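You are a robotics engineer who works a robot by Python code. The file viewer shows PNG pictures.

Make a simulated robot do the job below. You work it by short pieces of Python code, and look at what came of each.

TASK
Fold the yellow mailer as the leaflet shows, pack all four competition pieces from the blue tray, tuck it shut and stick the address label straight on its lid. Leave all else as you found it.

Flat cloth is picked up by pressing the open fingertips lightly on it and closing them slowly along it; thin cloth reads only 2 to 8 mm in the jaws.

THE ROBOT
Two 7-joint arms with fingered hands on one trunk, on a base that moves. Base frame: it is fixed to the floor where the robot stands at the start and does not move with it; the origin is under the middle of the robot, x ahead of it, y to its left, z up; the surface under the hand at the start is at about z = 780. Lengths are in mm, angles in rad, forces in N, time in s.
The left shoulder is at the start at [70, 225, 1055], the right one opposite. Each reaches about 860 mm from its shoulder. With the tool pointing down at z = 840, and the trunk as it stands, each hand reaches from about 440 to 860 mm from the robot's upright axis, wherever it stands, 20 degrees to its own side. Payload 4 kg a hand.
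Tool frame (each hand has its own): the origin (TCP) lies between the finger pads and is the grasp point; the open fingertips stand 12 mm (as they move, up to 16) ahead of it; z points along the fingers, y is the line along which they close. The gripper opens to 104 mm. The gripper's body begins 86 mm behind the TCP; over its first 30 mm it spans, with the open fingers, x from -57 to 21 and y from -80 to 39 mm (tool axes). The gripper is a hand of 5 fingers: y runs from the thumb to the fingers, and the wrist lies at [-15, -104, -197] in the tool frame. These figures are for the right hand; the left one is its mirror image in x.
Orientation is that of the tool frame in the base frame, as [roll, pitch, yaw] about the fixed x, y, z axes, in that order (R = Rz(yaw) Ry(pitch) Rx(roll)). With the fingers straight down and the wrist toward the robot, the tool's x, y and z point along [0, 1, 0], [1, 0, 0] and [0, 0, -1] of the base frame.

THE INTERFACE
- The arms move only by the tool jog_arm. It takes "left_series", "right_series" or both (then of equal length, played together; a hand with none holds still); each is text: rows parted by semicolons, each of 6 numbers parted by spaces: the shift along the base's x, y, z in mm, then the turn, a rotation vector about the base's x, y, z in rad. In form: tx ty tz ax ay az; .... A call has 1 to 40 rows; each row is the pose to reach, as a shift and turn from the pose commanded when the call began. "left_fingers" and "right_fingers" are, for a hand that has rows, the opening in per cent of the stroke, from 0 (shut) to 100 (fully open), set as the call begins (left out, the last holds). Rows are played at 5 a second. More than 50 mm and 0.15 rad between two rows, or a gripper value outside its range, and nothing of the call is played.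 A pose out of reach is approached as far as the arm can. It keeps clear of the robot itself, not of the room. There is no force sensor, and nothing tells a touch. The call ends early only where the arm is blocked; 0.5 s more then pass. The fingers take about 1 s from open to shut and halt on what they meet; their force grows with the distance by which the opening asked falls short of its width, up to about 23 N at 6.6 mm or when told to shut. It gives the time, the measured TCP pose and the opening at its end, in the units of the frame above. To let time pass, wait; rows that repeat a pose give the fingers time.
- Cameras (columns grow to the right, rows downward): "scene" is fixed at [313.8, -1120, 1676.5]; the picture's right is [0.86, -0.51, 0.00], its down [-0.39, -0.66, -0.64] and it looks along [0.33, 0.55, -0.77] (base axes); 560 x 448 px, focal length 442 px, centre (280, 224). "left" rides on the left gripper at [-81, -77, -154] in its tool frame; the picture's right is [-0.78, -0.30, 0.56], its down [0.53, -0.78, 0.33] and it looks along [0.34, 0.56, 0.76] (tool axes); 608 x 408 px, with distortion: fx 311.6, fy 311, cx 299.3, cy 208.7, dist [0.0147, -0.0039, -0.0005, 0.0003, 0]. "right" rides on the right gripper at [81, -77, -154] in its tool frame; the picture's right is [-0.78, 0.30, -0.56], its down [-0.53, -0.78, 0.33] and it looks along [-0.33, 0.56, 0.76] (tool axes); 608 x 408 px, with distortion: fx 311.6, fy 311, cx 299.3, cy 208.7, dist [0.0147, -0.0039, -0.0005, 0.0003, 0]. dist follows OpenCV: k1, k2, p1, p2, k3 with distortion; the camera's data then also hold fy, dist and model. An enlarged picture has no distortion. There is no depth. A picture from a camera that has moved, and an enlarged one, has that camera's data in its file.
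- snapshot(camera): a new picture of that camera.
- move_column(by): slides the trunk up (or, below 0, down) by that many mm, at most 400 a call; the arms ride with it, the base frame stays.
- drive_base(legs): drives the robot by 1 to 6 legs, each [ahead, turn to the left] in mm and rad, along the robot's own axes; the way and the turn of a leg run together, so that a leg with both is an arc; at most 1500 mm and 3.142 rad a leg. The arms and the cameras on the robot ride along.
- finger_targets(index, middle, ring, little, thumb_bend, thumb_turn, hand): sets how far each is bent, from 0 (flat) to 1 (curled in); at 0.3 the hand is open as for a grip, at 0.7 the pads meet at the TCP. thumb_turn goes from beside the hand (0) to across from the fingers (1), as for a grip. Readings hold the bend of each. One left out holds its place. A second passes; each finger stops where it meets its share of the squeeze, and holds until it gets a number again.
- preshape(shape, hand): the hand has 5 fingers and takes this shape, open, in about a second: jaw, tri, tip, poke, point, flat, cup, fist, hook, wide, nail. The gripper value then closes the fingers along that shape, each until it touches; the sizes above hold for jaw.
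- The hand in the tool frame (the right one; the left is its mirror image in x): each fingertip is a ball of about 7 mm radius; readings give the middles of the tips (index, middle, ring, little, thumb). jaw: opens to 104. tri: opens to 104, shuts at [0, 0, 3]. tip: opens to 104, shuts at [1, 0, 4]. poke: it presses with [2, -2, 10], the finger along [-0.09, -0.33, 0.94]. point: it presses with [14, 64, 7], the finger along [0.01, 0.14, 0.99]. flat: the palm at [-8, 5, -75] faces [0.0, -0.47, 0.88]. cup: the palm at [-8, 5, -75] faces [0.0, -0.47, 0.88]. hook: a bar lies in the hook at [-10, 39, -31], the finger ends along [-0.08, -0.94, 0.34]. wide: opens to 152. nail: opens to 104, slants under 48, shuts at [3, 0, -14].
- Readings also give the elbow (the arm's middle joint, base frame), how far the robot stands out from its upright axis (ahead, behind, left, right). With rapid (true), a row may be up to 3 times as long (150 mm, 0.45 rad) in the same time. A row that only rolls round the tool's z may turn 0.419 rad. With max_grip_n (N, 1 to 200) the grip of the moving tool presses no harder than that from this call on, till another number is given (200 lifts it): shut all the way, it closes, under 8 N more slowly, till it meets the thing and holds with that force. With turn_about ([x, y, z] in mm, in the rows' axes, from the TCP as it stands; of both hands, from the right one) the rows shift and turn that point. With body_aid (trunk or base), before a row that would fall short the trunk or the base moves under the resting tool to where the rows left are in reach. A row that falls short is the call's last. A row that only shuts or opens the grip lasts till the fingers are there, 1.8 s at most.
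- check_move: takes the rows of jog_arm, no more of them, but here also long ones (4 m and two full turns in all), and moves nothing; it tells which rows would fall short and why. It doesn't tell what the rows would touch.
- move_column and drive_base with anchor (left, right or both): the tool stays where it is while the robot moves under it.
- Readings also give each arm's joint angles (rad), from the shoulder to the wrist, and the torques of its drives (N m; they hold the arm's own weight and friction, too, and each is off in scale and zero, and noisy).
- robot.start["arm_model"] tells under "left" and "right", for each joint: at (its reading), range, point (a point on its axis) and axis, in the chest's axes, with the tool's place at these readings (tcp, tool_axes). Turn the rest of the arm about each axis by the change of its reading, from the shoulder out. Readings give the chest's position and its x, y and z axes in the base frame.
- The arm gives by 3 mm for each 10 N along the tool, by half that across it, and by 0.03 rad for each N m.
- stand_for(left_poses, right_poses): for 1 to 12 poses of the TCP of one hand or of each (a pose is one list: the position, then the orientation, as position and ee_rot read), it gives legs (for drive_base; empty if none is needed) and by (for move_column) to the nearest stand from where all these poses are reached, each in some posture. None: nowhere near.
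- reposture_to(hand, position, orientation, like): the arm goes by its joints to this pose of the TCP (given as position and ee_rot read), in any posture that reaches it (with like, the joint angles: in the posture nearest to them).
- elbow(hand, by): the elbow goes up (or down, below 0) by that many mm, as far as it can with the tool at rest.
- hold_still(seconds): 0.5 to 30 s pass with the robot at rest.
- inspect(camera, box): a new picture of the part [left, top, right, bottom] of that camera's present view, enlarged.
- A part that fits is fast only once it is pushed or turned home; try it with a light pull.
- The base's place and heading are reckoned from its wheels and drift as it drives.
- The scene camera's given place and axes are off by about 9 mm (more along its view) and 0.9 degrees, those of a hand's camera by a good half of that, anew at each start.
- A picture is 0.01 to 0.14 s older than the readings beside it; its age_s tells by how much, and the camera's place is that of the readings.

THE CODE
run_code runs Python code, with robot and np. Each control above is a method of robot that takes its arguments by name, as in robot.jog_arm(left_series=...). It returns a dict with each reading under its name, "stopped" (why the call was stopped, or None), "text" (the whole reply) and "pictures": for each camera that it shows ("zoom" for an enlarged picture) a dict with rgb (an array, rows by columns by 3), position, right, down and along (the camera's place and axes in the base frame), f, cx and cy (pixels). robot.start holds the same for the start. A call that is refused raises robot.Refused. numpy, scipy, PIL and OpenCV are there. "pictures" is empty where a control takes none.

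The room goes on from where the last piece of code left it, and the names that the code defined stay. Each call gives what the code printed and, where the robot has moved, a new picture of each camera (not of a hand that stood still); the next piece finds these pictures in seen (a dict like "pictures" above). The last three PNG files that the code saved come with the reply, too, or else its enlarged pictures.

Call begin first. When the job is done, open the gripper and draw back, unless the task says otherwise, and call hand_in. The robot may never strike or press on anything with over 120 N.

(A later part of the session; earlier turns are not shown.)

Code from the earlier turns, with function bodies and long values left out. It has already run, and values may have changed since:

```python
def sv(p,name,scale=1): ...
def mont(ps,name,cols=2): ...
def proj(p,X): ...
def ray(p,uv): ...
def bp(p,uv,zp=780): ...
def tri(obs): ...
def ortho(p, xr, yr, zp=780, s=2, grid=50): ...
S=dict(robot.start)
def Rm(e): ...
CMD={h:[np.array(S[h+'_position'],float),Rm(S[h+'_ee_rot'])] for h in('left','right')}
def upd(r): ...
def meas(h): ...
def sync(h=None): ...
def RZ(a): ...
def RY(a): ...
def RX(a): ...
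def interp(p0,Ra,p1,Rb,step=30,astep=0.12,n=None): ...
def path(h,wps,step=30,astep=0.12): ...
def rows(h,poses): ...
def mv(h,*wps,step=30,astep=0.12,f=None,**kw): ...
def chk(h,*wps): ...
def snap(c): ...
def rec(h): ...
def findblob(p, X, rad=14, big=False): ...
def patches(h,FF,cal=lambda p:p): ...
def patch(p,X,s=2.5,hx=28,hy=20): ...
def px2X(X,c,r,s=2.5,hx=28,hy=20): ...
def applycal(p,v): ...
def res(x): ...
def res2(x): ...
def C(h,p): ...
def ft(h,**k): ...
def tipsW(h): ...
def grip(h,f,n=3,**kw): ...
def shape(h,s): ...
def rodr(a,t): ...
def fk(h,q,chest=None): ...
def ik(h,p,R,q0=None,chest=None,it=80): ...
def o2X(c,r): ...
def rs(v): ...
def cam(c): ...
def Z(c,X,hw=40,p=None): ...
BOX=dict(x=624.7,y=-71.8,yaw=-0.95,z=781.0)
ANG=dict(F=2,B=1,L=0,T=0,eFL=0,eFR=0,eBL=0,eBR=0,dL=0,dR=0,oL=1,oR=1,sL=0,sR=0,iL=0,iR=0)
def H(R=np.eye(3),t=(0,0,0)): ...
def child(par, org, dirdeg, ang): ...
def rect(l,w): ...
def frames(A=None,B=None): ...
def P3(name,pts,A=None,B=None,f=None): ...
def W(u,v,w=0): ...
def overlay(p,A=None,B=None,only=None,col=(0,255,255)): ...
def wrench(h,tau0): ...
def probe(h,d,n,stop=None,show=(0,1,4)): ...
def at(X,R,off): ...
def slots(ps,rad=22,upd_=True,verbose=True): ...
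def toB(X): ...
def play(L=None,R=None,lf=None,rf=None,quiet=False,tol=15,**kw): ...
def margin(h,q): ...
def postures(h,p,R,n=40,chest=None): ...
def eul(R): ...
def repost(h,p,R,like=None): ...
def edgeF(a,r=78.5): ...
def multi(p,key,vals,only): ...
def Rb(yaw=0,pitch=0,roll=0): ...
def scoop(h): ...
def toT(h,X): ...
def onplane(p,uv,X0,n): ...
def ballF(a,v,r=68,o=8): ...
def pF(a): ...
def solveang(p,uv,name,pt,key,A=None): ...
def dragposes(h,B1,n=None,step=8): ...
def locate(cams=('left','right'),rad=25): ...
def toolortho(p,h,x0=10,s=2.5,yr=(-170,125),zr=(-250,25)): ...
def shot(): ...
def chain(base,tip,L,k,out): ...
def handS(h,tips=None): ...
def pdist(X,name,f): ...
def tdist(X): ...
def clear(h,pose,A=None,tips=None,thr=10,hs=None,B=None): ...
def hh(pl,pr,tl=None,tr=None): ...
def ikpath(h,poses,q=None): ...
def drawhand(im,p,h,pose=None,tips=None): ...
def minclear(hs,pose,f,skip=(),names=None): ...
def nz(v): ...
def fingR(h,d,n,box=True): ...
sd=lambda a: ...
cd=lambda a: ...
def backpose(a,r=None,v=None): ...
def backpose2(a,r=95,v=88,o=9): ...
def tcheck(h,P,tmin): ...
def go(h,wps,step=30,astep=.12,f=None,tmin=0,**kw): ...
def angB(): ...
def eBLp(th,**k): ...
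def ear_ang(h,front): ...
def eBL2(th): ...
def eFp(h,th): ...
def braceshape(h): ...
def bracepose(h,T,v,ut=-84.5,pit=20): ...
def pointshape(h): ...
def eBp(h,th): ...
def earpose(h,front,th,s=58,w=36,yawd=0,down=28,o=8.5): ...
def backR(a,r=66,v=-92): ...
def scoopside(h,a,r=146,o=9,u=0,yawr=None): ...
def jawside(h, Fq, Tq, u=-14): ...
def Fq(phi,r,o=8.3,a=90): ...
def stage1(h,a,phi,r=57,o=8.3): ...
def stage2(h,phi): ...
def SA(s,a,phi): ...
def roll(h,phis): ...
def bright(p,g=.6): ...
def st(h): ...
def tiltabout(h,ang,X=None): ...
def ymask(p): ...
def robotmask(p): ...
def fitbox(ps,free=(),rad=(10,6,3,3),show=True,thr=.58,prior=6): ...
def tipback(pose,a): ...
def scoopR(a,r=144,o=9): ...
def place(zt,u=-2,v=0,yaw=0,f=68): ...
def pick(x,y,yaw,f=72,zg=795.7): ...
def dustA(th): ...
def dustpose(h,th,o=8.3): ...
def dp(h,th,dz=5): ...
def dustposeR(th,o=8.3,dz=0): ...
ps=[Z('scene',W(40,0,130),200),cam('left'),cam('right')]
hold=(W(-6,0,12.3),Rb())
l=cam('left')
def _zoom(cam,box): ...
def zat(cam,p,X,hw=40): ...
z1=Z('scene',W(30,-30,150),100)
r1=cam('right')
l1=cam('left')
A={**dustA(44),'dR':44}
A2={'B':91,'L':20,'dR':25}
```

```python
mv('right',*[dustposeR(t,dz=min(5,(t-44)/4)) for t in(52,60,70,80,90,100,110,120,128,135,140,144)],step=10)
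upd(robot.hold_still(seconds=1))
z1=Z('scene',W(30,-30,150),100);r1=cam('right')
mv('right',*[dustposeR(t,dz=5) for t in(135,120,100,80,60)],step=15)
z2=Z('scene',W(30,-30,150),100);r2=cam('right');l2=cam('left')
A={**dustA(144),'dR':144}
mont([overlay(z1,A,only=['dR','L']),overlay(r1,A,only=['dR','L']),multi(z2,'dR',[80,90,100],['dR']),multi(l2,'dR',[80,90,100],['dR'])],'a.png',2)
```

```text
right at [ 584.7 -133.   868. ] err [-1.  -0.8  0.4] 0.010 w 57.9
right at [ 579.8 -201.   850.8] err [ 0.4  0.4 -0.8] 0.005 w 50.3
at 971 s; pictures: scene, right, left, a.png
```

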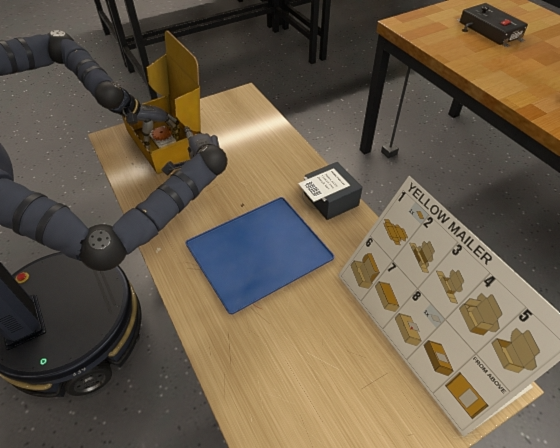

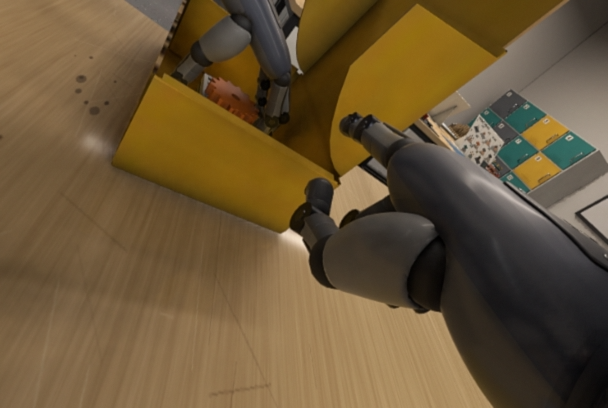

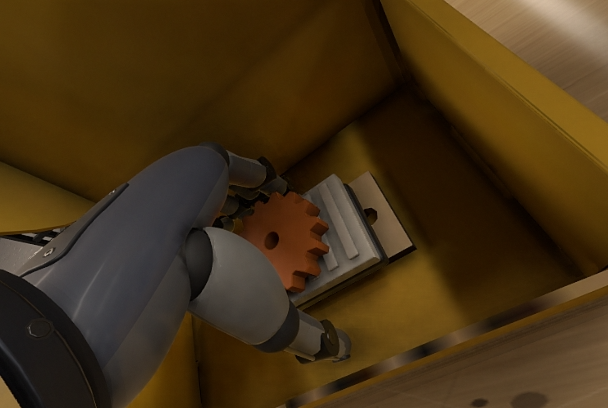

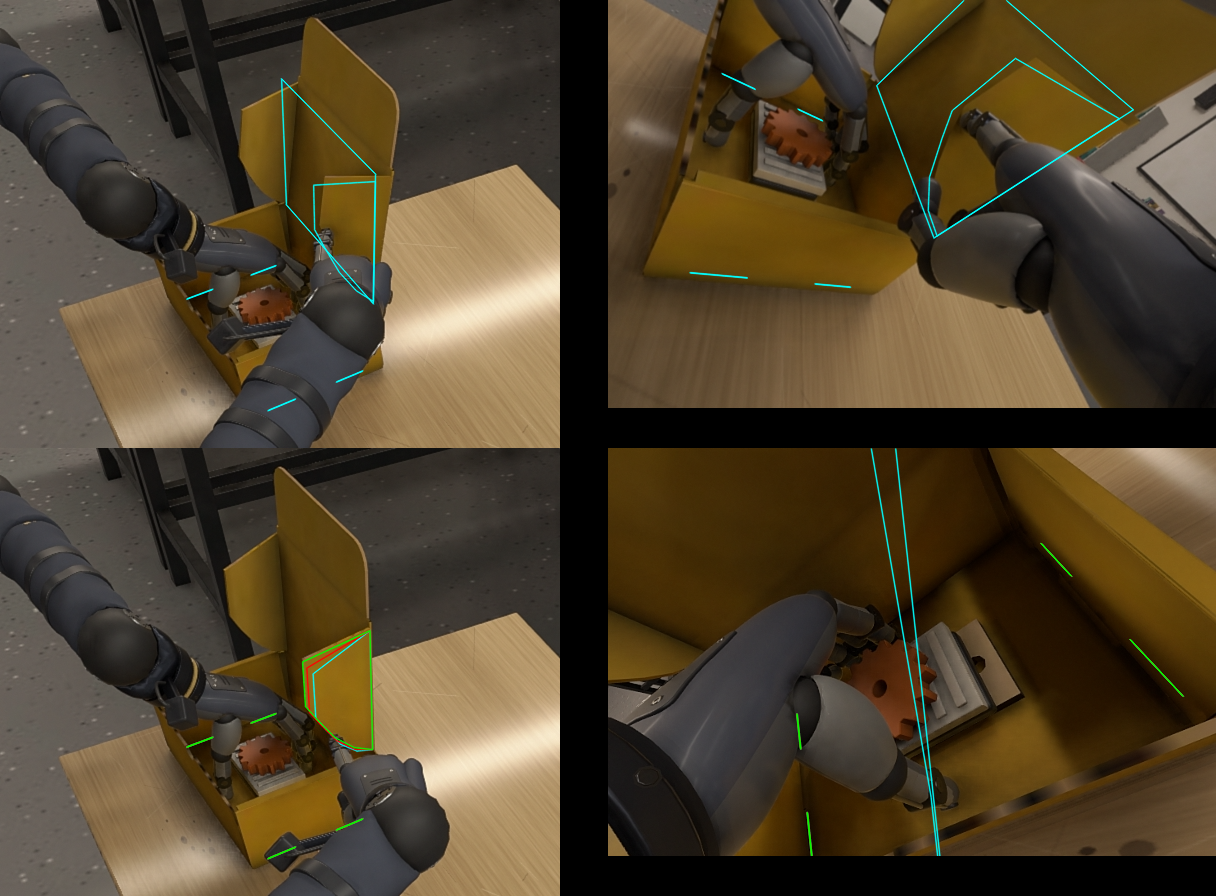

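```python
ANG['dR']=100
p,R=CMD['right'];mv('right',p+[-10,-50,25],p+[-30,-110,80])
p,R=CMD['left'];mv('left',p+[0,0,22],step=11)
wl=[hold[0]+[0,0,60],hold[0]+[0,0,110],hold[0]+[-40,0,150],hold[0]+[-90,10,170]]
print([clear('left',q,thr=14) for q in path('left',wl)])
mv('left',*wl,step=20)
ps=[Z('scene',W(40,0,130),160),cam('left'),cam('right')]
ims=fitbox(ps,['B','L','T','dR','dL'])
mont(ims,'a.png',2)
PTL=pointshape('left');shape('right','poke');upd(robot.hold_still(seconds=2));PKR=np.array(S['right_fingertips']);print(PTL,PKR,S['right_width'])
```

```text
right at [ 549.1 -311.2  931.7] err [-0.3  0.2  0.1] 0.007 w 50.3
left at [537.7  15.7 804.2] err [0.6 0.1 1.9] 0.003 w 84.6
['thumb3/F:12.6', 'thumb3/F:12.2', '', '', '', '', '', '']
left at [446.2  26.1 964.1] err [-0.9  0.5  0.8] 0.004 w 84.7
{'x': 542.8, 'y': 16.8, 'yaw': 2.8, 'B': 82.6, 'L': 0.2, 'T': 1.4, 'dR': 99.9, 'dL': 91.2} n [282, 164, 352] mad 0.8
[[-12.3  98.1 -25.7]
 [  8.9  -6.6 -57. ]
 [ 24.8 -10.  -62. ]
 [ 36.2 -10.4 -65.7]
 [-17.6  31.9 -26.5]] [[  3.6   0.2   3. ]
 [ -8.5  -3.3 -47. ]
 [-24.9  -7.6 -54.3]
 [-38.2  -8.5 -62. ]
 [  6.6  -2.8 -40.9]] 0.0
at 985 s; pictures: scene, right, left, a.png
```

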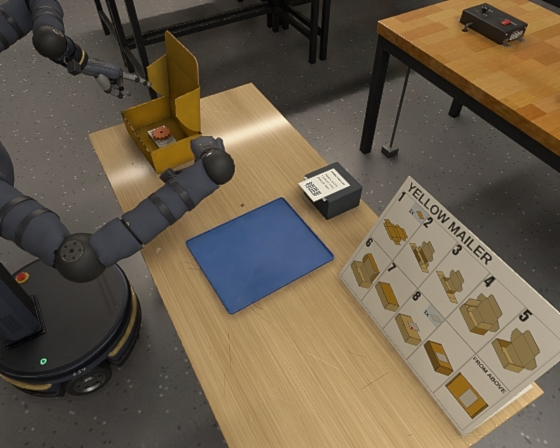

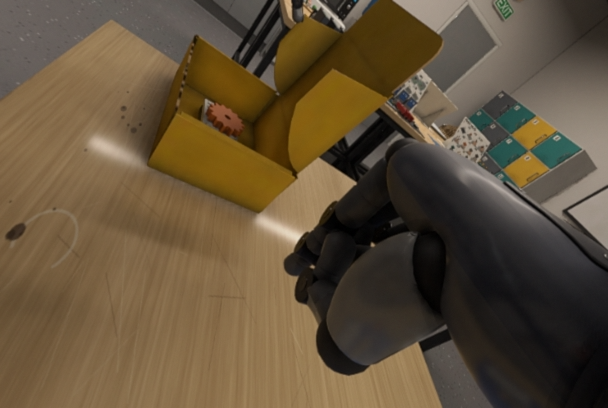

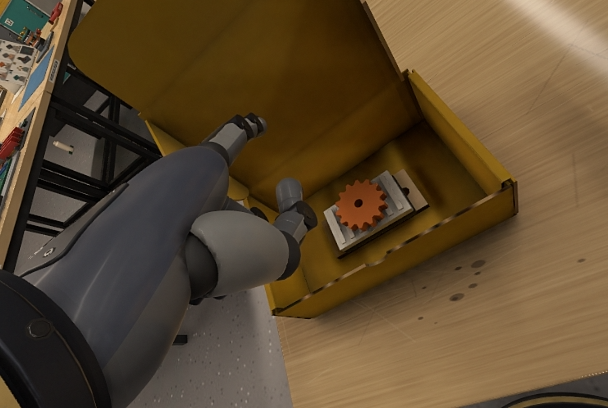

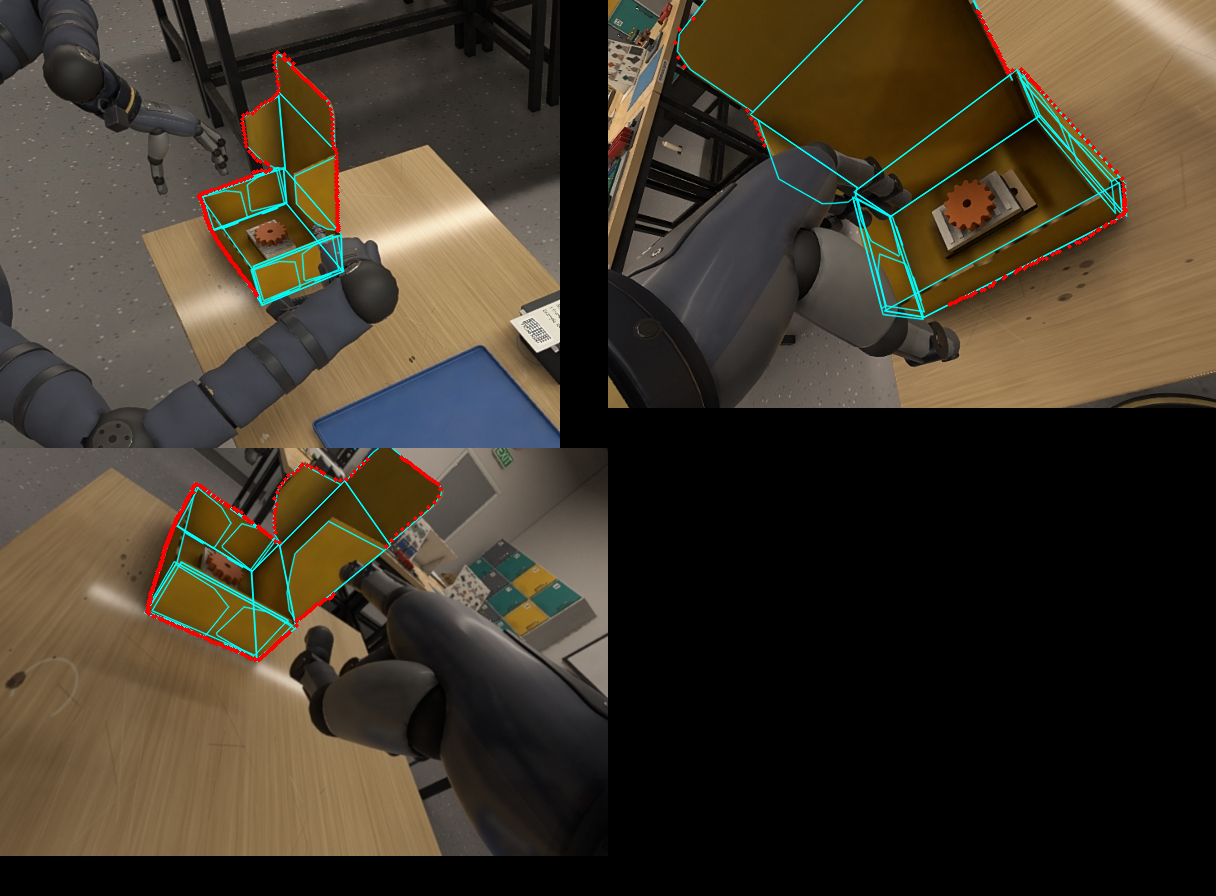

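```python
AS={'B':84,'L':9}
def supp(A=AS,r=134,v=8,o=8.5,back=0,up=16,yw=22):
    X=P3('L',[(r,v,o)],A)[0];d=np.array([cd(up)*cd(yw),-cd(up)*sd(yw),sd(up)]);R=fingR('left',d,[0,0,1])
    return at(X-back*(RZ(BOX['yaw'])@d),R,PTL[0])
def tuckp(A,r=58,v=-2,o=8.5,pitch=-12,yw=25):
    X=P3('T',[(r,v,-o)],A)[0];return at(X,Rb(yw,pitch),PKR[0])
print(toB(P3('L',[(134,0,8.5)],AS)[0]))
sp=supp();print(sp[0],clear('left',sp,{**AS,'T':100},thr=20))
for T in(-20,0,20,45,70,95):
    A={**AS,'T':T};P=tuckp(A,pitch=np.interp(T,[0,95],[-12,-25]))
    print(T,P[0].round(0),clear('right',P,A,thr=15),hh(sp,P))
P0=tuckp({'B':82.6,'L':0,'T':-14})
wr=[(np.array([520,-300,1100.]),Rb(45,-20)),(P0[0]+[-20,-120,70],P0[1]),(P0[0]+[0,0,60],P0[1]),P0]
PR=path('right',wr);print([clear('right',q,thr=20) for q in PR])
print(robot.check_move(right_series=rows('right',PR))['text'])
wl=[(supp(back=150)[0]+[0,0,30],sp[1]),supp(back=80),supp(back=20),sp]
PL=path('left',wl);print([clear('left',q,thr=20) for q in PL])
print(robot.check_move(left_series=rows('left',PL))['text'])
```

```text
[6.85473225e+01 4.60355814e-18 2.09949688e+02]
[576.14835895  51.8613088  897.87698559] index1/T:-1.9 index2/T:-1.9 index3/L:1.4 index3/T:1.8 little1/dL:3.1 palm/dL:4.7 middle1/T:6.4 ring1/T:10.4 palm/T:12.4
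-20 [ 645.   16. 1062.] index2/T:-3.3 index3/T:-2.8 middle2/T:9.6 middle3/T:10.1 index1/T:14.9 ring2/T:14.9 index3/index3:65
0 [ 625.   15. 1068.] index3/T:0.5 index2/T:2 middle2/T:13.7 thumb2/T:14.1 middle3/T:14.2 thumb3/T:14.2 index3/index3:64
20 [ 605.   14. 1066.] index3/T:0.5 index2/T:6.3 thumb2/T:13.5 thumb3/T:14 index2/index3:60
45 [ 582.   13. 1054.] index3/T:0.5 index2/T:10.9 index2/index3:50
70 [ 567.   12. 1034.] index3/T:0.5 index2/T:13.8 index2/index3:35
95 [ 561.   12. 1009.] index3/T:0.5 index2/T:14.6 index1/index3:19
['', '', '', '', '', '', '', '', '', '', '', '', '', '', '', '', '', '', '', '', 'index3/T:15.8', 'thumb2/T:-0.5 thumb3/T:-0 index2/T:15.5 index3/T:16.1 middle2/T:17.4 middle3/T:17.9 ring2/T:19.6']
every row is in reach
right fingertips at the last pose, as now bent (base frame): [[677.0, 21.0, 1056.0], [670.0, 4.0, 1104.0], [673.0, -13.0, 1111.0], [676.0, -26.0, 1118.0], [665.0, 18.0, 1098.0]]
['', '', '', '', '', '', '', '', '', '', '', '', '', '', 'little1/dL:19.8 little2/dL:19.8', 'little1/dL:14.7 little2/dL:16.9']
left hand would fall short: row 5, 6, 7, 8, 9, 10, 11 (row 5: joint 4 at its end (1 is at the shoulder); short by 10.0 mm and 0.087 rad; another posture of the arm reaches the last pose; with body_aid the robot looks for a place from which the rows are in reach)
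left fingertips at the last pose, as now bent (base frame): [[610.0, 28.0, 990.0], [532.0, 76.0, 928.0], [531.0, 93.0, 929.0], [532.0, 105.0, 931.0], [569.0, 35.0, 939.0]]
at 985 s; pictures: scene
```

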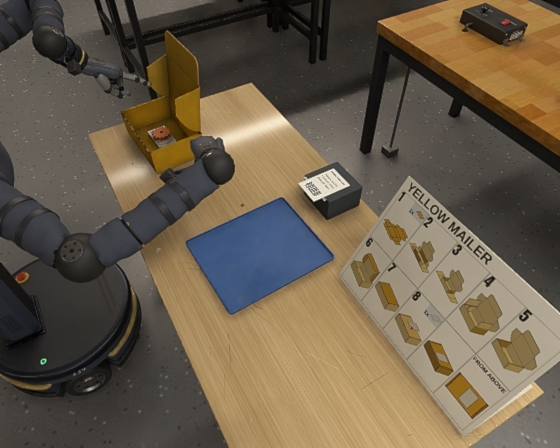

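```python
upd(robot.move_column(by=120));sync('left');sync('right')
def supp(A=AS,r=129,v=-8,o=8.5,back=0,up=18,yw=14):
    X=P3('L',[(r,v,o)],A)[0];d=np.array([cd(up)*cd(yw),-cd(up)*sd(yw),sd(up)]);R=fingR('left',d,[0,0,1])
    return at(X-back*(RZ(BOX['yaw'])@d),R,PTL[0])
def tuckp(A,r=60,v=-10,o=8.5,pitch=-5,yw=25):
    X=P3('T',[(r,v,-o)],A)[0];return at(X,Rb(yw,pitch),PKR[0])
sp=supp();print(sp[0],clear('left',sp,{**AS,'T':95},thr=20))
for T in(0,20,45,70,95):
    A={**AS,'T':T};P=tuckp(A,pitch=np.interp(T,[0,95],[-3,-25]))
    print(T,P[0].round(0),clear('right',P,A,thr=15),hh(sp,P))
P0=tuckp({'B':82.6,'L':0,'T':1.4},r=62,o=20,pitch=-3)
wr=[(np.array([540,-260,1140.]),Rb(45,-20)),(P0[0]+[-20,-120,70],P0[1]),(P0[0]+[0,0,60],P0[1]),P0]
PR=path('right',wr);print([clear('right',q,thr=20) for q in PR])
print(robot.check_move(right_series=rows('right',PR))['text'])
wl=[(supp(back=60)[0]+[0,0,40],sp[1]),supp(back=50),supp(back=20),sp]
PL=path('left',wl);print([clear('left',q,thr=20) for q in PL])
print(robot.check_move(left_series=rows('left',PL+path('left',[sp,supp(back=100)])[-3:]))['text'])
```

```text
[577.41500158  30.18967346 891.5224456 ] index3/L:1.4 index1/T:8.5 index2/T:8.5 index3/T:9.4 index2/L:14.7
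0 [ 626.    7. 1070.] index3/T:0.5 index2/T:4.1 index3/index3:70
20 [ 605.    6. 1068.] index3/T:0.5 index2/T:7.7 index2/index3:65
45 [ 581.    5. 1056.] index3/T:0.5 index2/T:11.5 index2/index3:55
70 [ 565.    4. 1035.] index3/T:0.5 index2/T:13.9 index1/index3:37
95 [ 559.    4. 1009.] index3/T:0.5 index2/T:14.6 index1/index3:15
['', '', '', '', '', '', '', '', '', '', '', '', '', '', '', '', '', 'index3/T:17.9', 'thumb2/T:10.3 thumb3/T:10.8 index3/T:12.8 index2/T:14.4']
every row is in reach
right fingertips at the last pose, as now bent (base frame): [[671.0, 14.0, 1068.0], [671.0, 0.0, 1117.0], [676.0, -16.0, 1125.0], [680.0, -29.0, 1132.0], [665.0, 14.0, 1111.0]]
['', '', '', '', '', '', '', '', '', '', '', '', '']
every row is in reach
left fingertips at the last pose, as now bent (base frame): [[518.0, 32.0, 954.0], [436.0, 67.0, 890.0], [433.0, 84.0, 890.0], [432.0, 97.0, 892.0], [478.0, 33.0, 903.0]]
at 987 s; pictures: scene, right, left
```

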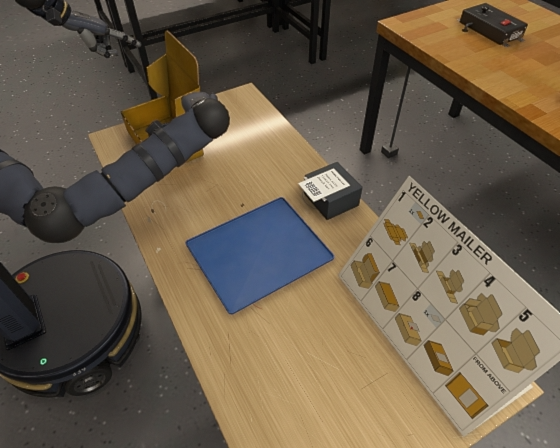

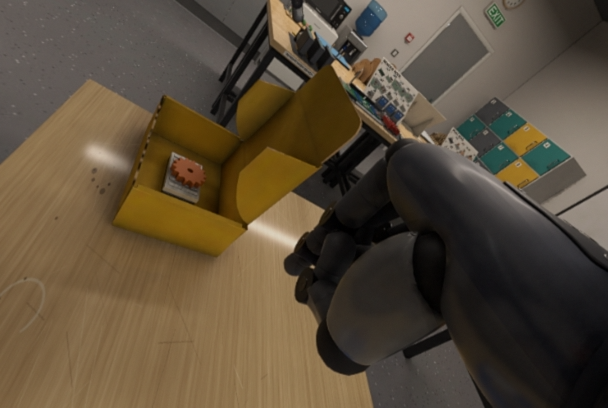

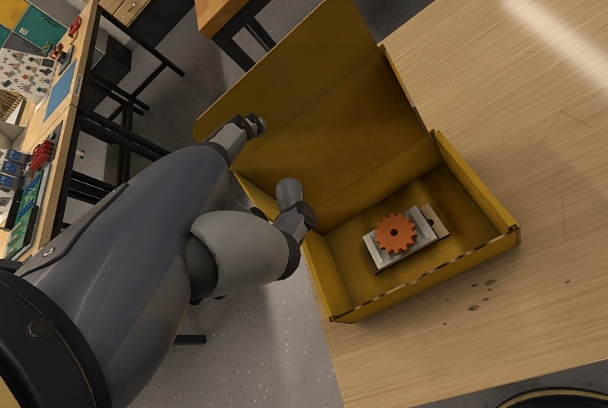

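```python
AS={'B':84,'L':6}
sp=supp(AS)
go('left',[(supp(AS,back=60)[0]+[0,0,40],sp[1]),supp(AS,back=50),supp(AS,back=20),sp])
go('right',wr[:3]);mv('right',P0,step=15)
z1=Z('scene',W(50,0,200),100);l1=cam('left');r1=cam('right')
mont([overlay(z1,only=['L','T']),overlay(l1,only=['L','T','dR']),overlay(r1,only=['L','T','dL'])],'a.png',2)
```

```text
left at [583.   32.6 892.2] err [-1.1  2.1  0.1] 0.001 w 50.7
right at [ 671.9   11.1 1129.6] err [-4.1  1.3  1.9] 0.005 w 0.0
right at [ 672.4   11.1 1069.5] err [-3.6  1.3  1.8] 0.007 w 0.0
at 996 s; pictures: scene, right, left, a.png
```

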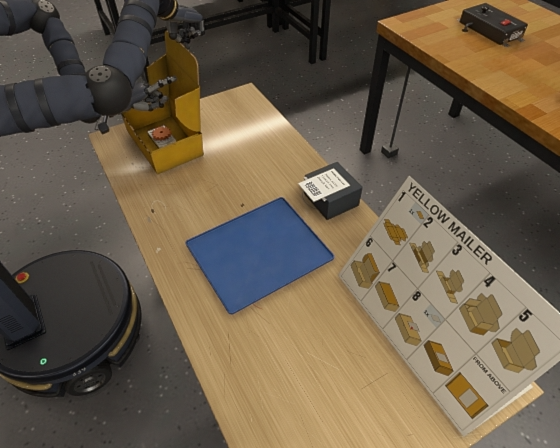

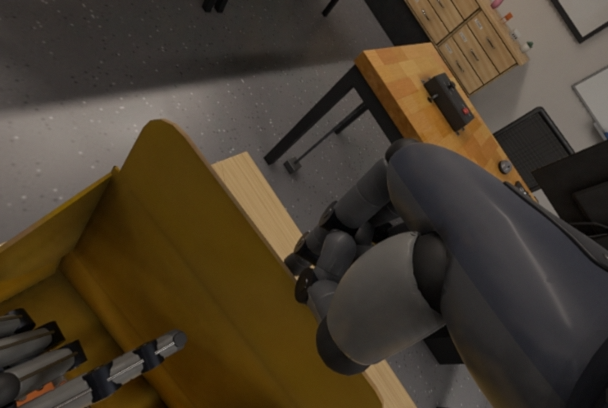

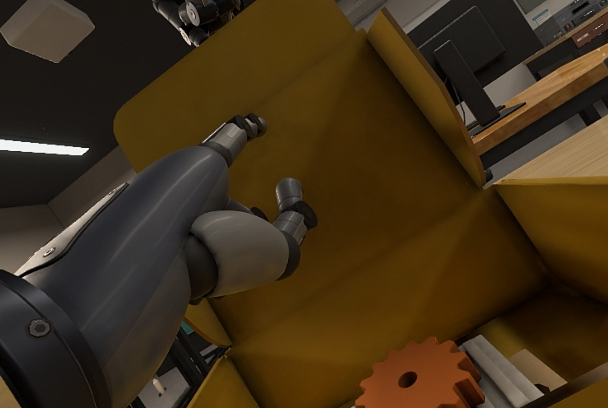

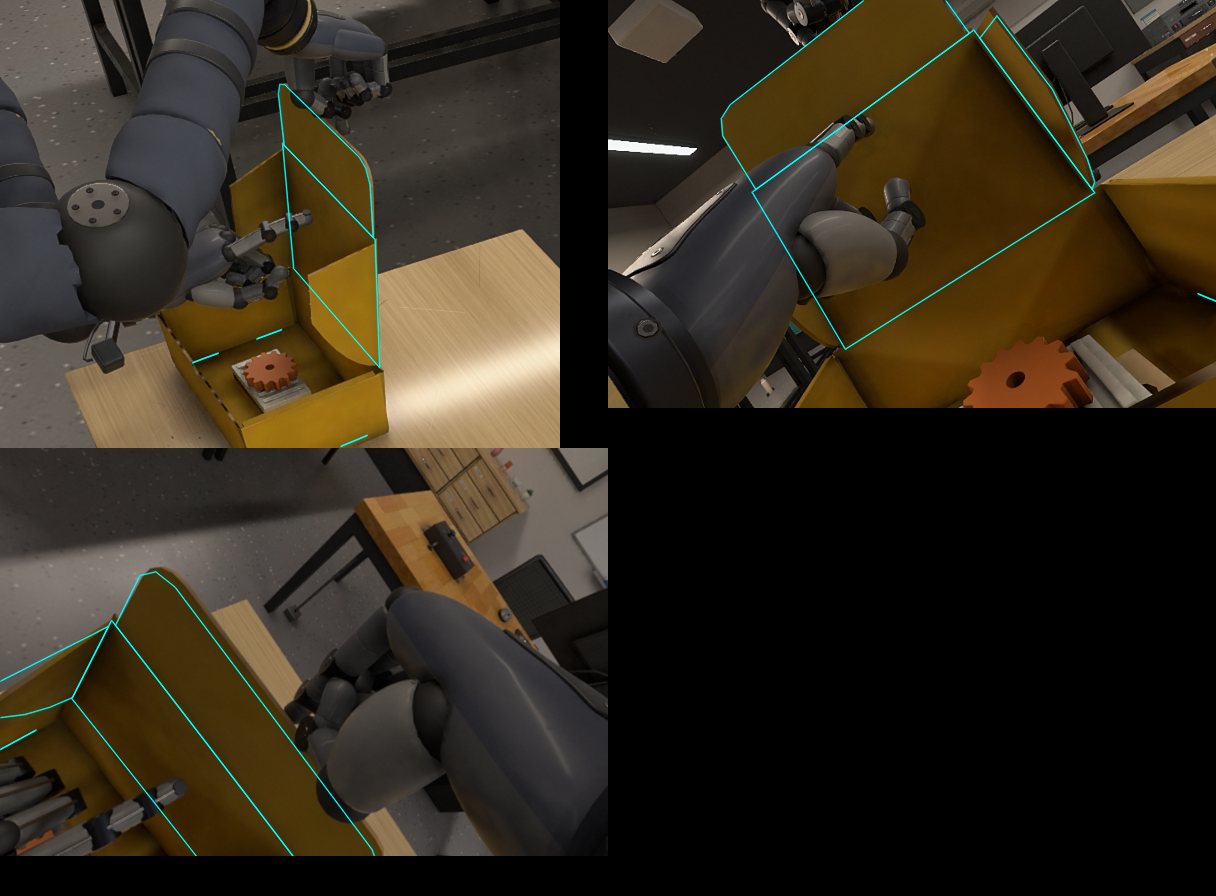

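```python
sync('right');sync('left')
def tk(T,A=None,dz=0,**k):
    A={**(A or AS),'T':T};p,R=tuckp(A,pitch=np.interp(T,[0,95],[-3,-25]),**k);return (p+[0,0,dz],R)
mv('right',tk(0,{'B':82.6,'L':0},dz=-3),tk(0,dz=-3),*[tk(t,dz=-2) for t in(10,20,30,40)],step=6)
z1=Z('scene',W(50,0,170),110);l1=cam('left');r1=cam('right')
A={**AS,'T':40}
mont([overlay(z1,A,only=['L','T','oR']),overlay(l1,A,only=['L','T','dR']),overlay(r1,A,only=['L','T','dL'])],'a.png',2)
print(S['right_fingertips'][0],S['left_fingertips'][0])
```

```text
right at [ 597.9    5.1 1061.3] err [ 1.8 -0.6  2.4] 0.008 w 0.0
[1.8, 0.2, 2.4] [-12.1, 97.9, -26.1]
at 999 s; pictures: scene, right, a.png
```

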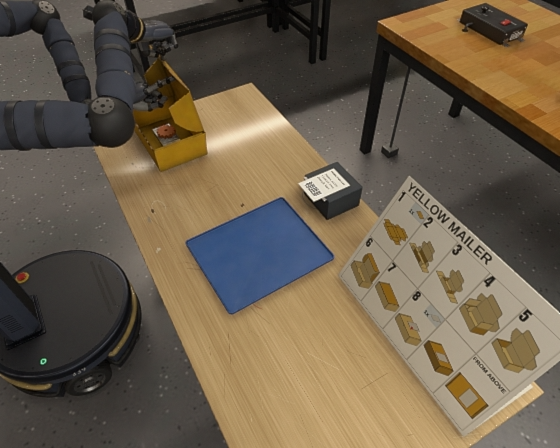

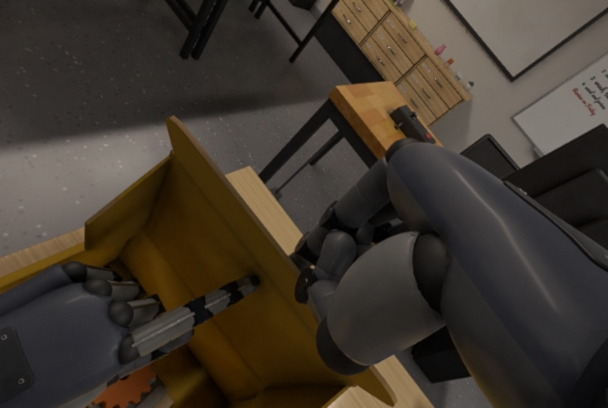

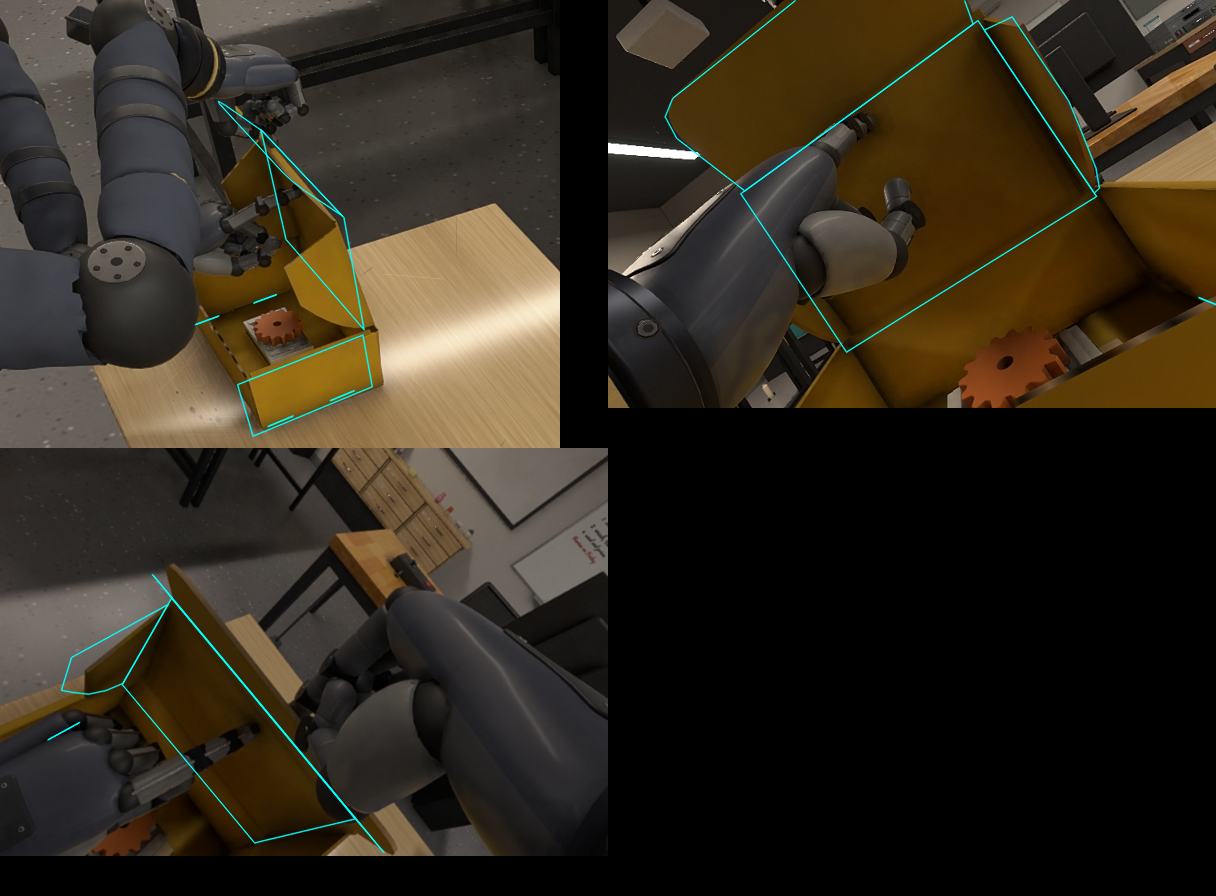

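```python
BOX['x']+=12;ANG.update(B=87,L=9,T=30)
ims=fitbox([z1,l1,r1],['B','L','T'])
mont(ims,'a.png',2)
f_=frames()
for k,X in(('L',tipsW('left')[0]),('T',tipsW('right')[0])): print(k,(np.linalg.inv(f_[k])@np.r_[X,1])[:3].round(1))
```

```text
{'x': 560.2, 'y': 16.6, 'yaw': 0.8, 'B': 85.2, 'L': 13.4, 'T': 20.2} n [235, 65, 39] mad 0.5
L [135.1  -3.5   9.3]
T [ 58.3 -10.1  -6. ]
at 999 s; pictures: a.png
```

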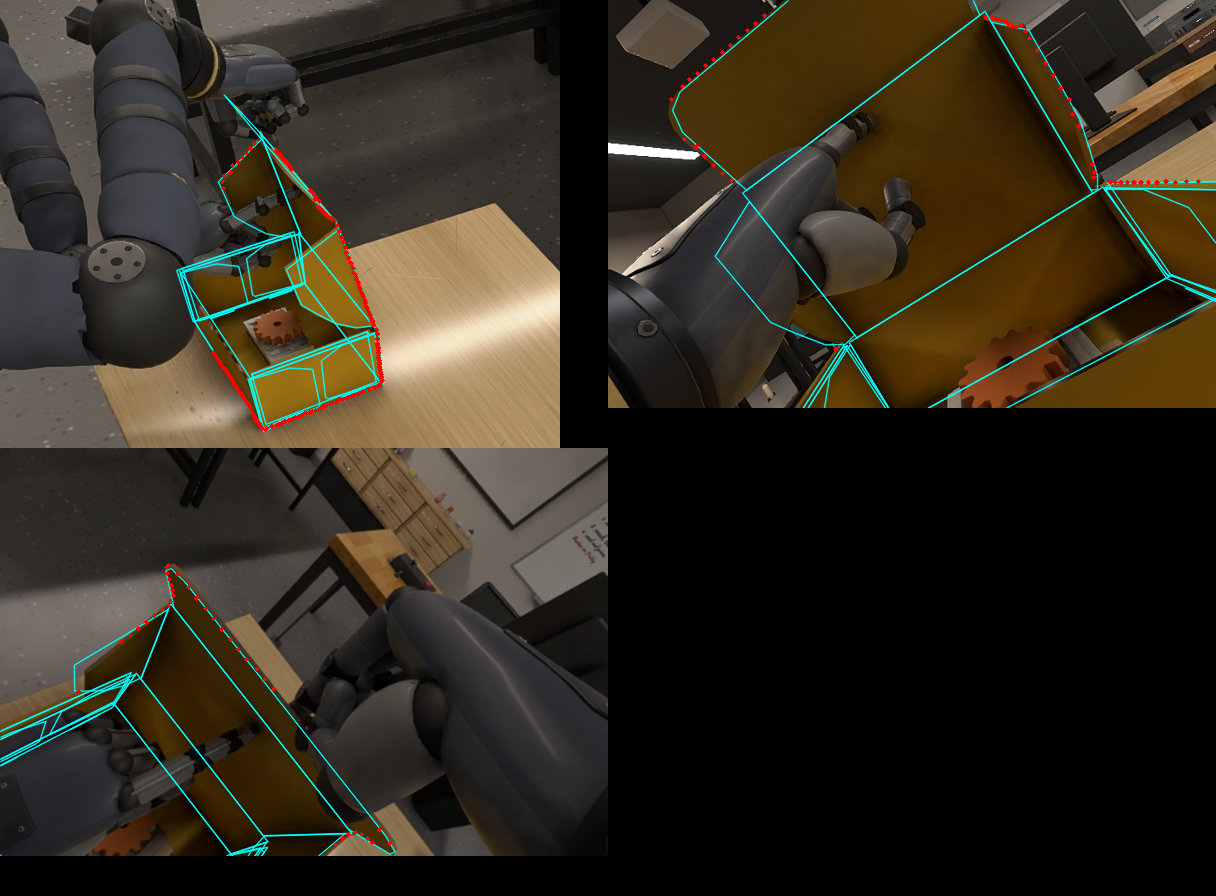

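```python
ANG['dL']=99
AS={'B':85.2,'L':13.4}
pl=(CMD['left'][0]+[1,0,-7],CMD['left'][1])
for T in(60,80,90,100): print(T,clear('left',pl,{**AS,'T':T},thr=15),'|',hh(pl,tk(T)))
mv('left',pl,step=4)
mv('right',*[tk(t,o=6.5,v=-7) for t in(28,36,44,52,60)],step=6)
z1=Z('scene',W(50,0,170),110);l1=cam('left');r1=cam('right')
ANG['T']=58
ims=fitbox([z1,l1,r1],['B','L','T'])
mont(ims,'a.png',2)
def tiprel():
    f_=frames()
    for k,X in(('L',tipsW('left')[0]),('T',tipsW('right')[0])): print(k,(np.linalg.inv(f_[k])@np.r_[X,1])[:3].round(1))
tiprel()
```

```text
60 index3/L:-1.9 index2/L:11.7 | index2/index3:49
80 index3/L:-1.9 index2/L:11.7 | index1/index3:33
90 index3/L:-1.9 index2/L:11.7 index2/T:13.8 index3/T:14.3 index1/T:14.8 | index1/index3:25
100 index3/L:-1.9 index1/T:6.6 index2/T:6.6 index3/T:10.4 index2/L:11.7 middle1/T:12.7 | index1/index3:17
left at [583.   31.4 886.1] err [-0.8 -1.3  0.6] 0.016 w 53.9
right at [ 568.3    6.8 1038.1] err [0.8 0.8 2.3] 0.007 w 0.0
{'x': 573.2, 'y': 17.3, 'yaw': 0.5, 'B': 71.9, 'L': 35.8, 'T': 34.4} n [109, 28, 37] mad 0.9
L [132.3  -0.8  16.1]
T [69.5 -7.6  5.4]
at 1003 s; pictures: scene, right, left, a.png
```

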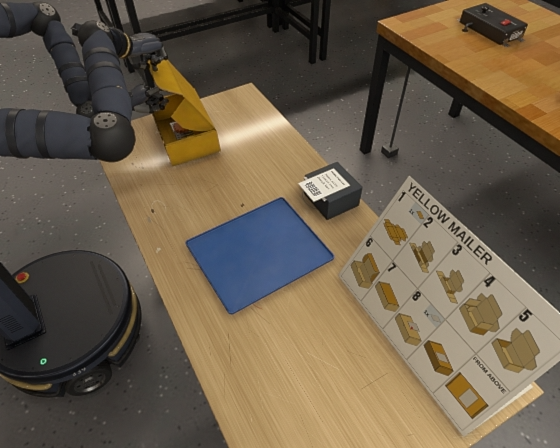

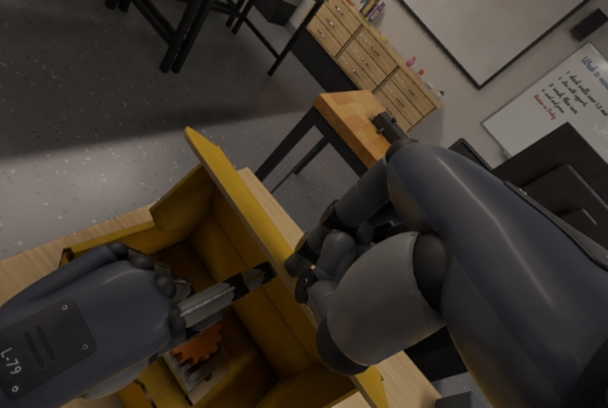

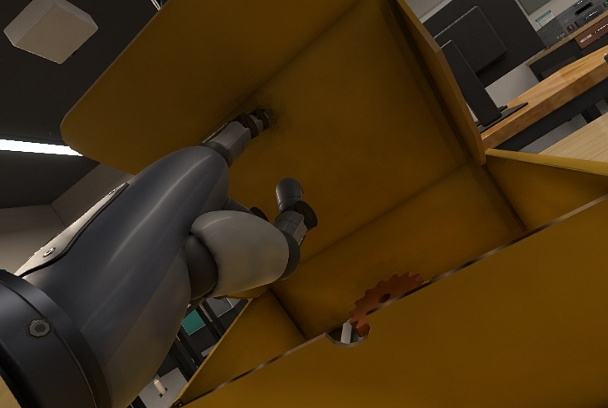

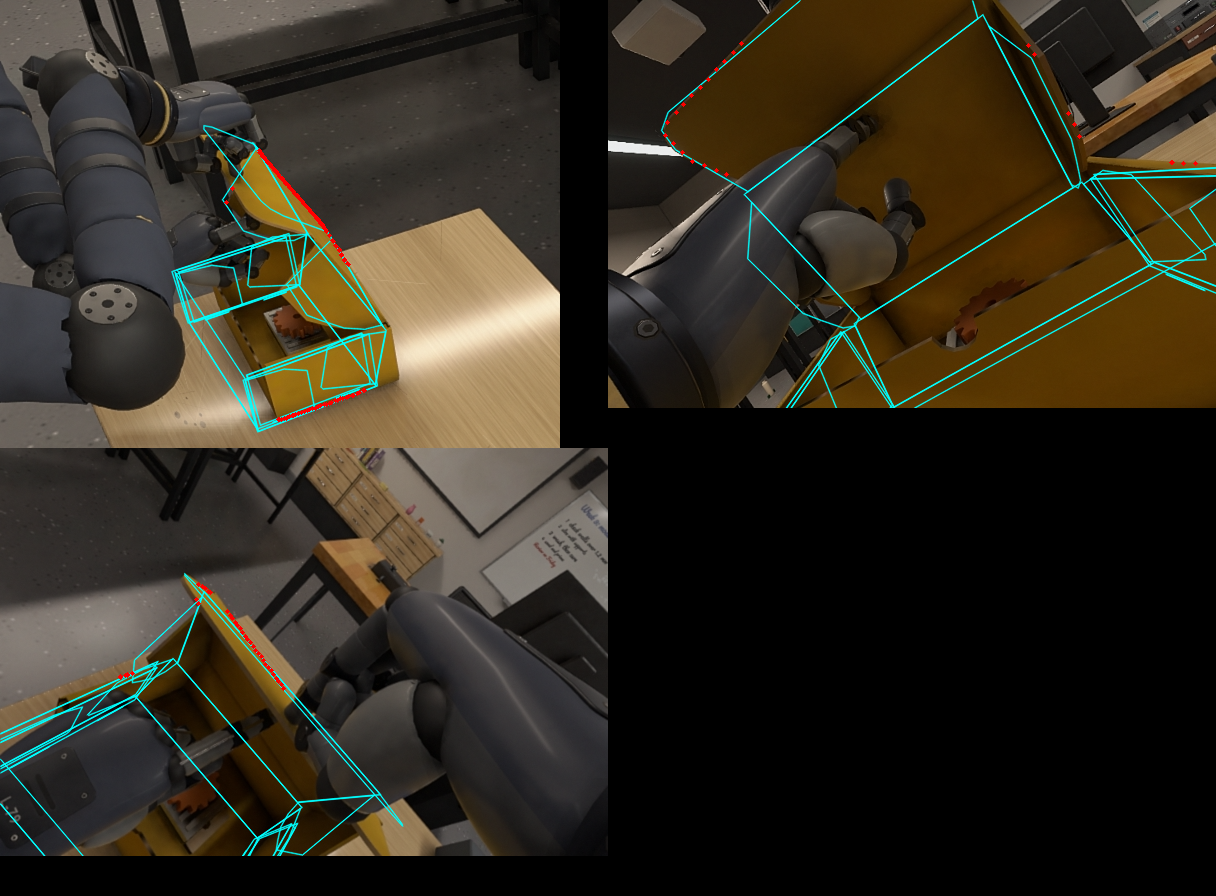

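```python
BOX.update(x=600,y=17,yaw=0);ANG.update(B=86,L=27,T=30)
ims=fitbox([z1,l1,r1],['B','L','T'],rad=(14,10,6,3,3))
mont(ims,'a.png',2);tiprel();print(S['left_fingertips'][0],S['right_fingertips'][0])
```

```text
{'x': 608.3, 'y': 16.9, 'yaw': -3.4, 'B': 88.4, 'L': 25.7, 'T': 24.3} n [333, 18, 58] mad 0.8
L [135.3   0.6  14.8]
T [68.3 -9.4  6.4]
[-8.0, 94.2, -21.8] [1.9, 1.6, 4.1]
at 1003 s; pictures: a.png
```

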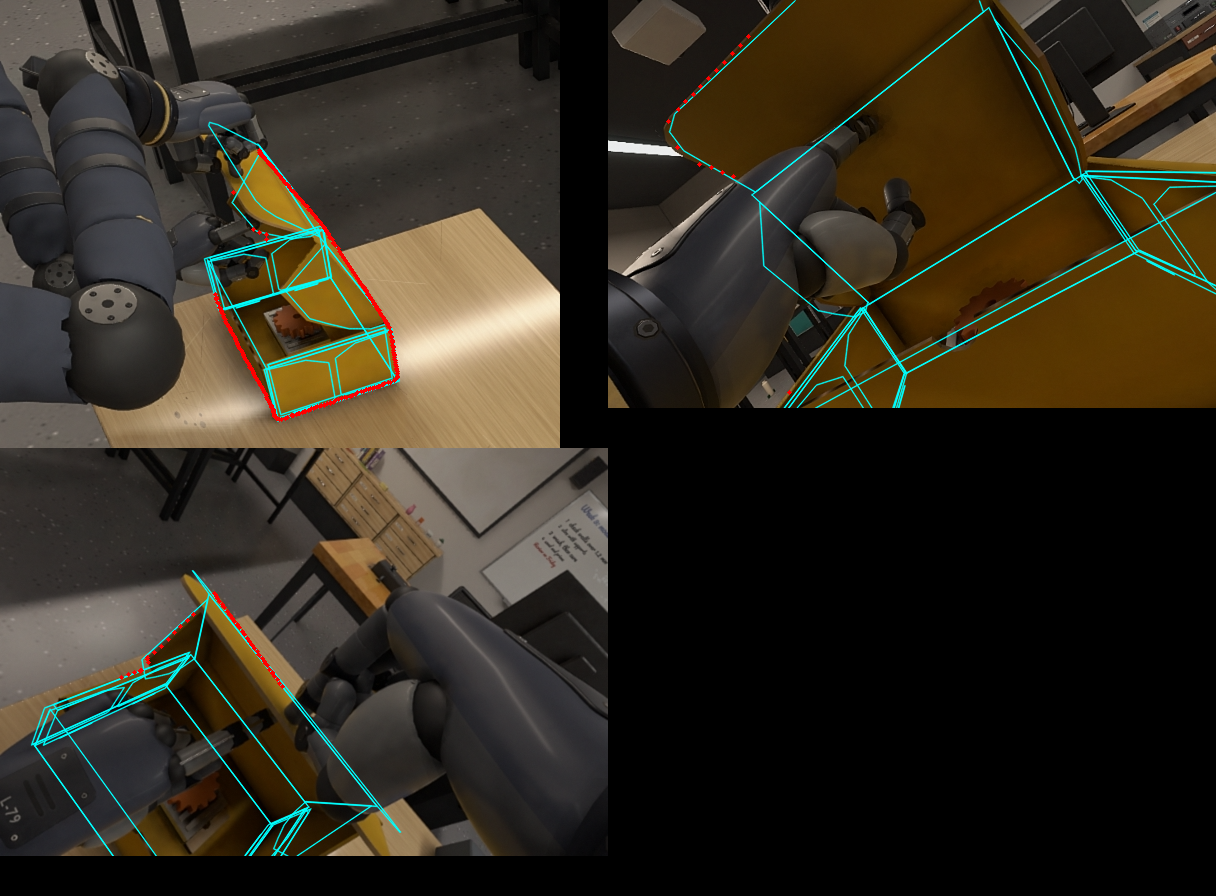

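```python
p,R=CMD['right']
mv('right',p+[12,0,10],p+[26,0,20],p+[40,0,28],p+[55,0,40],p+[60,0,70],step=8)
p,R=CMD['left'];mv('left',p+[-20,0,10],p+[-50,0,50])
ANG.update(B=84,L=10,T=15)
z1=Z('scene',W(30,0,150),110);l1=cam('left');r1=cam('right')
ims=fitbox([z1,l1,r1],['B','L','T'],rad=(14,10,6,3,3))
mont(ims,'a.png',2)
```

```text
right at [ 628.     7.1 1107.3] err [0.5 1.1 1.5] 0.003 w 0.0
left at [533.4  32.2 935.1] err [-0.4 -0.5 -0.4] 0.005 w 53.2
{'x': 621.0, 'y': 11.0, 'yaw': -7.7, 'B': 90.2, 'L': 10.0, 'T': 11.7} n [386, 162, 62] mad 0.8
at 1008 s; pictures: scene, right, left, a.png
```

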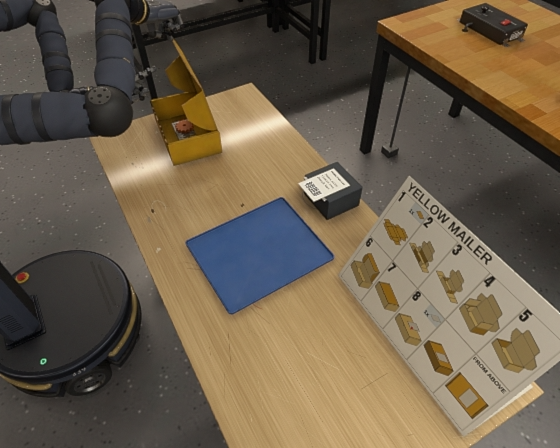

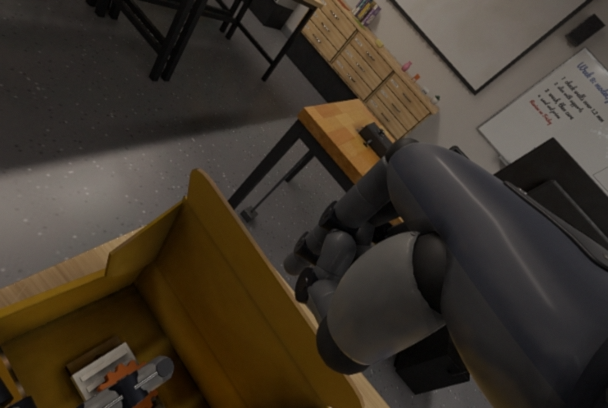

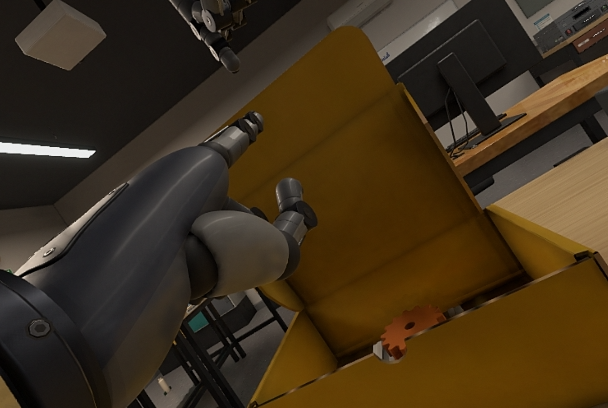

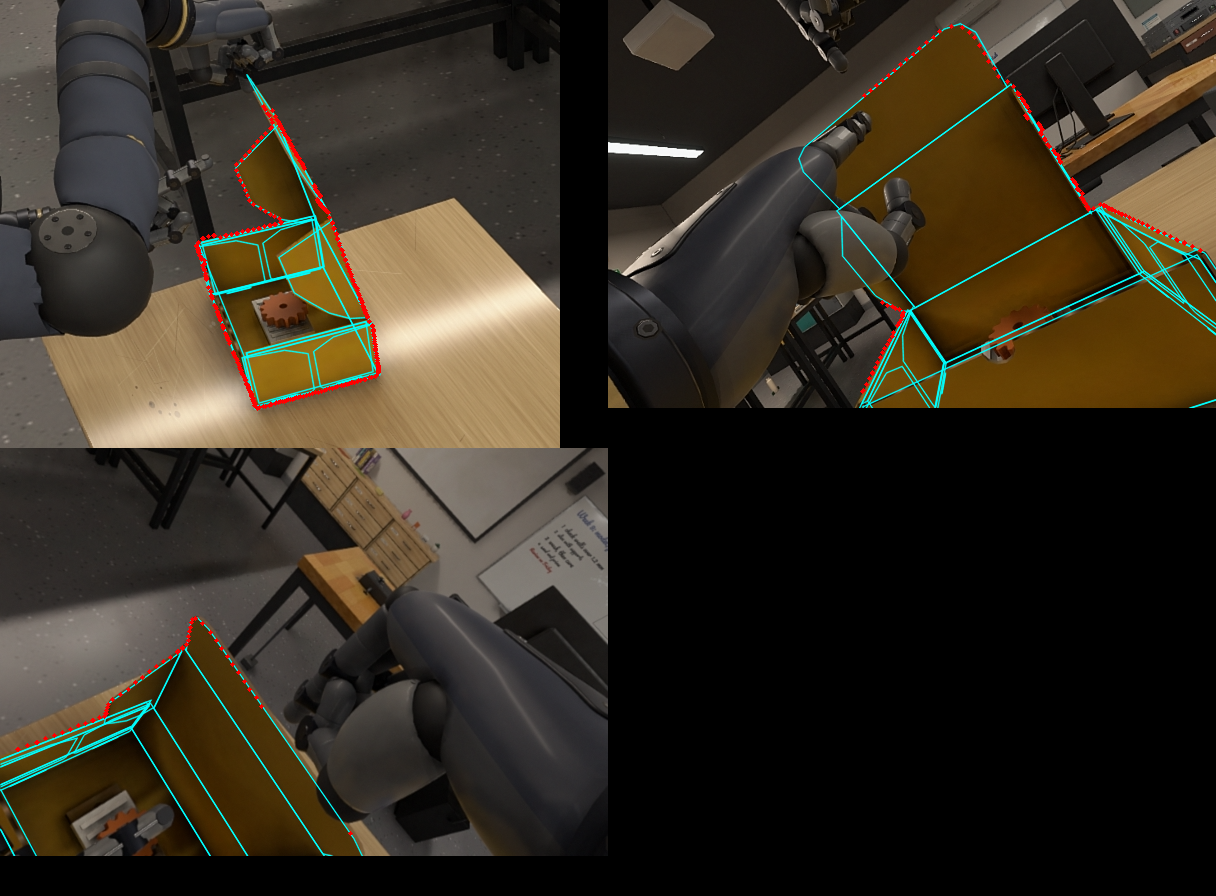

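```python
p,R=CMD['right'];mv('right',p+[-10,-60,30],p+[-30,-130,40])
p,R=CMD['left'];mv('left',p+[-10,0,50])
ft('left',thumb_bend=0.0,thumb_turn=1.0);upd(robot.hold_still(seconds=2))
print(S['left_fingertips'],{k:v for k,v in S.items() if 'left' in k and 'bend' in k.lower()})
print([k for k in S if 'left' in k])
r1=cam('right');z1=Z('scene',tipsW('left')[4],70);l1=cam('left')
mont([z1,r1,l1],'a.png',2)
```

```text
right at [ 597.8 -123.5 1147.6] err [0.3 0.5 1.8] 0.007 w 0.0
left at [523.9  31.4 986.8] err [ 0.1 -1.3  1.3] 0.004 w 53.4
[[-11.5, 98.4, -28.1], [8.9, -6.6, -57.0], [24.8, -10.0, -62.0], [38.2, -9.6, -66.4], [-1.6, -74.7, -5.1]] {'left_bend': [0.0, 1.0, 0.99, 1.0, 0.1, 0.96]}
['left_position', 'left_ee_rot', 'left_width', 'left_shape', 'left_bend', 'left_fingertips', 'left_joint angles', 'left_joint torques', 'left_elbow', 'trunk travel left (down, up)', "left joints allow a turn about the tool's z of"]
at 1014 s; pictures: scene, right, left, a.png
```

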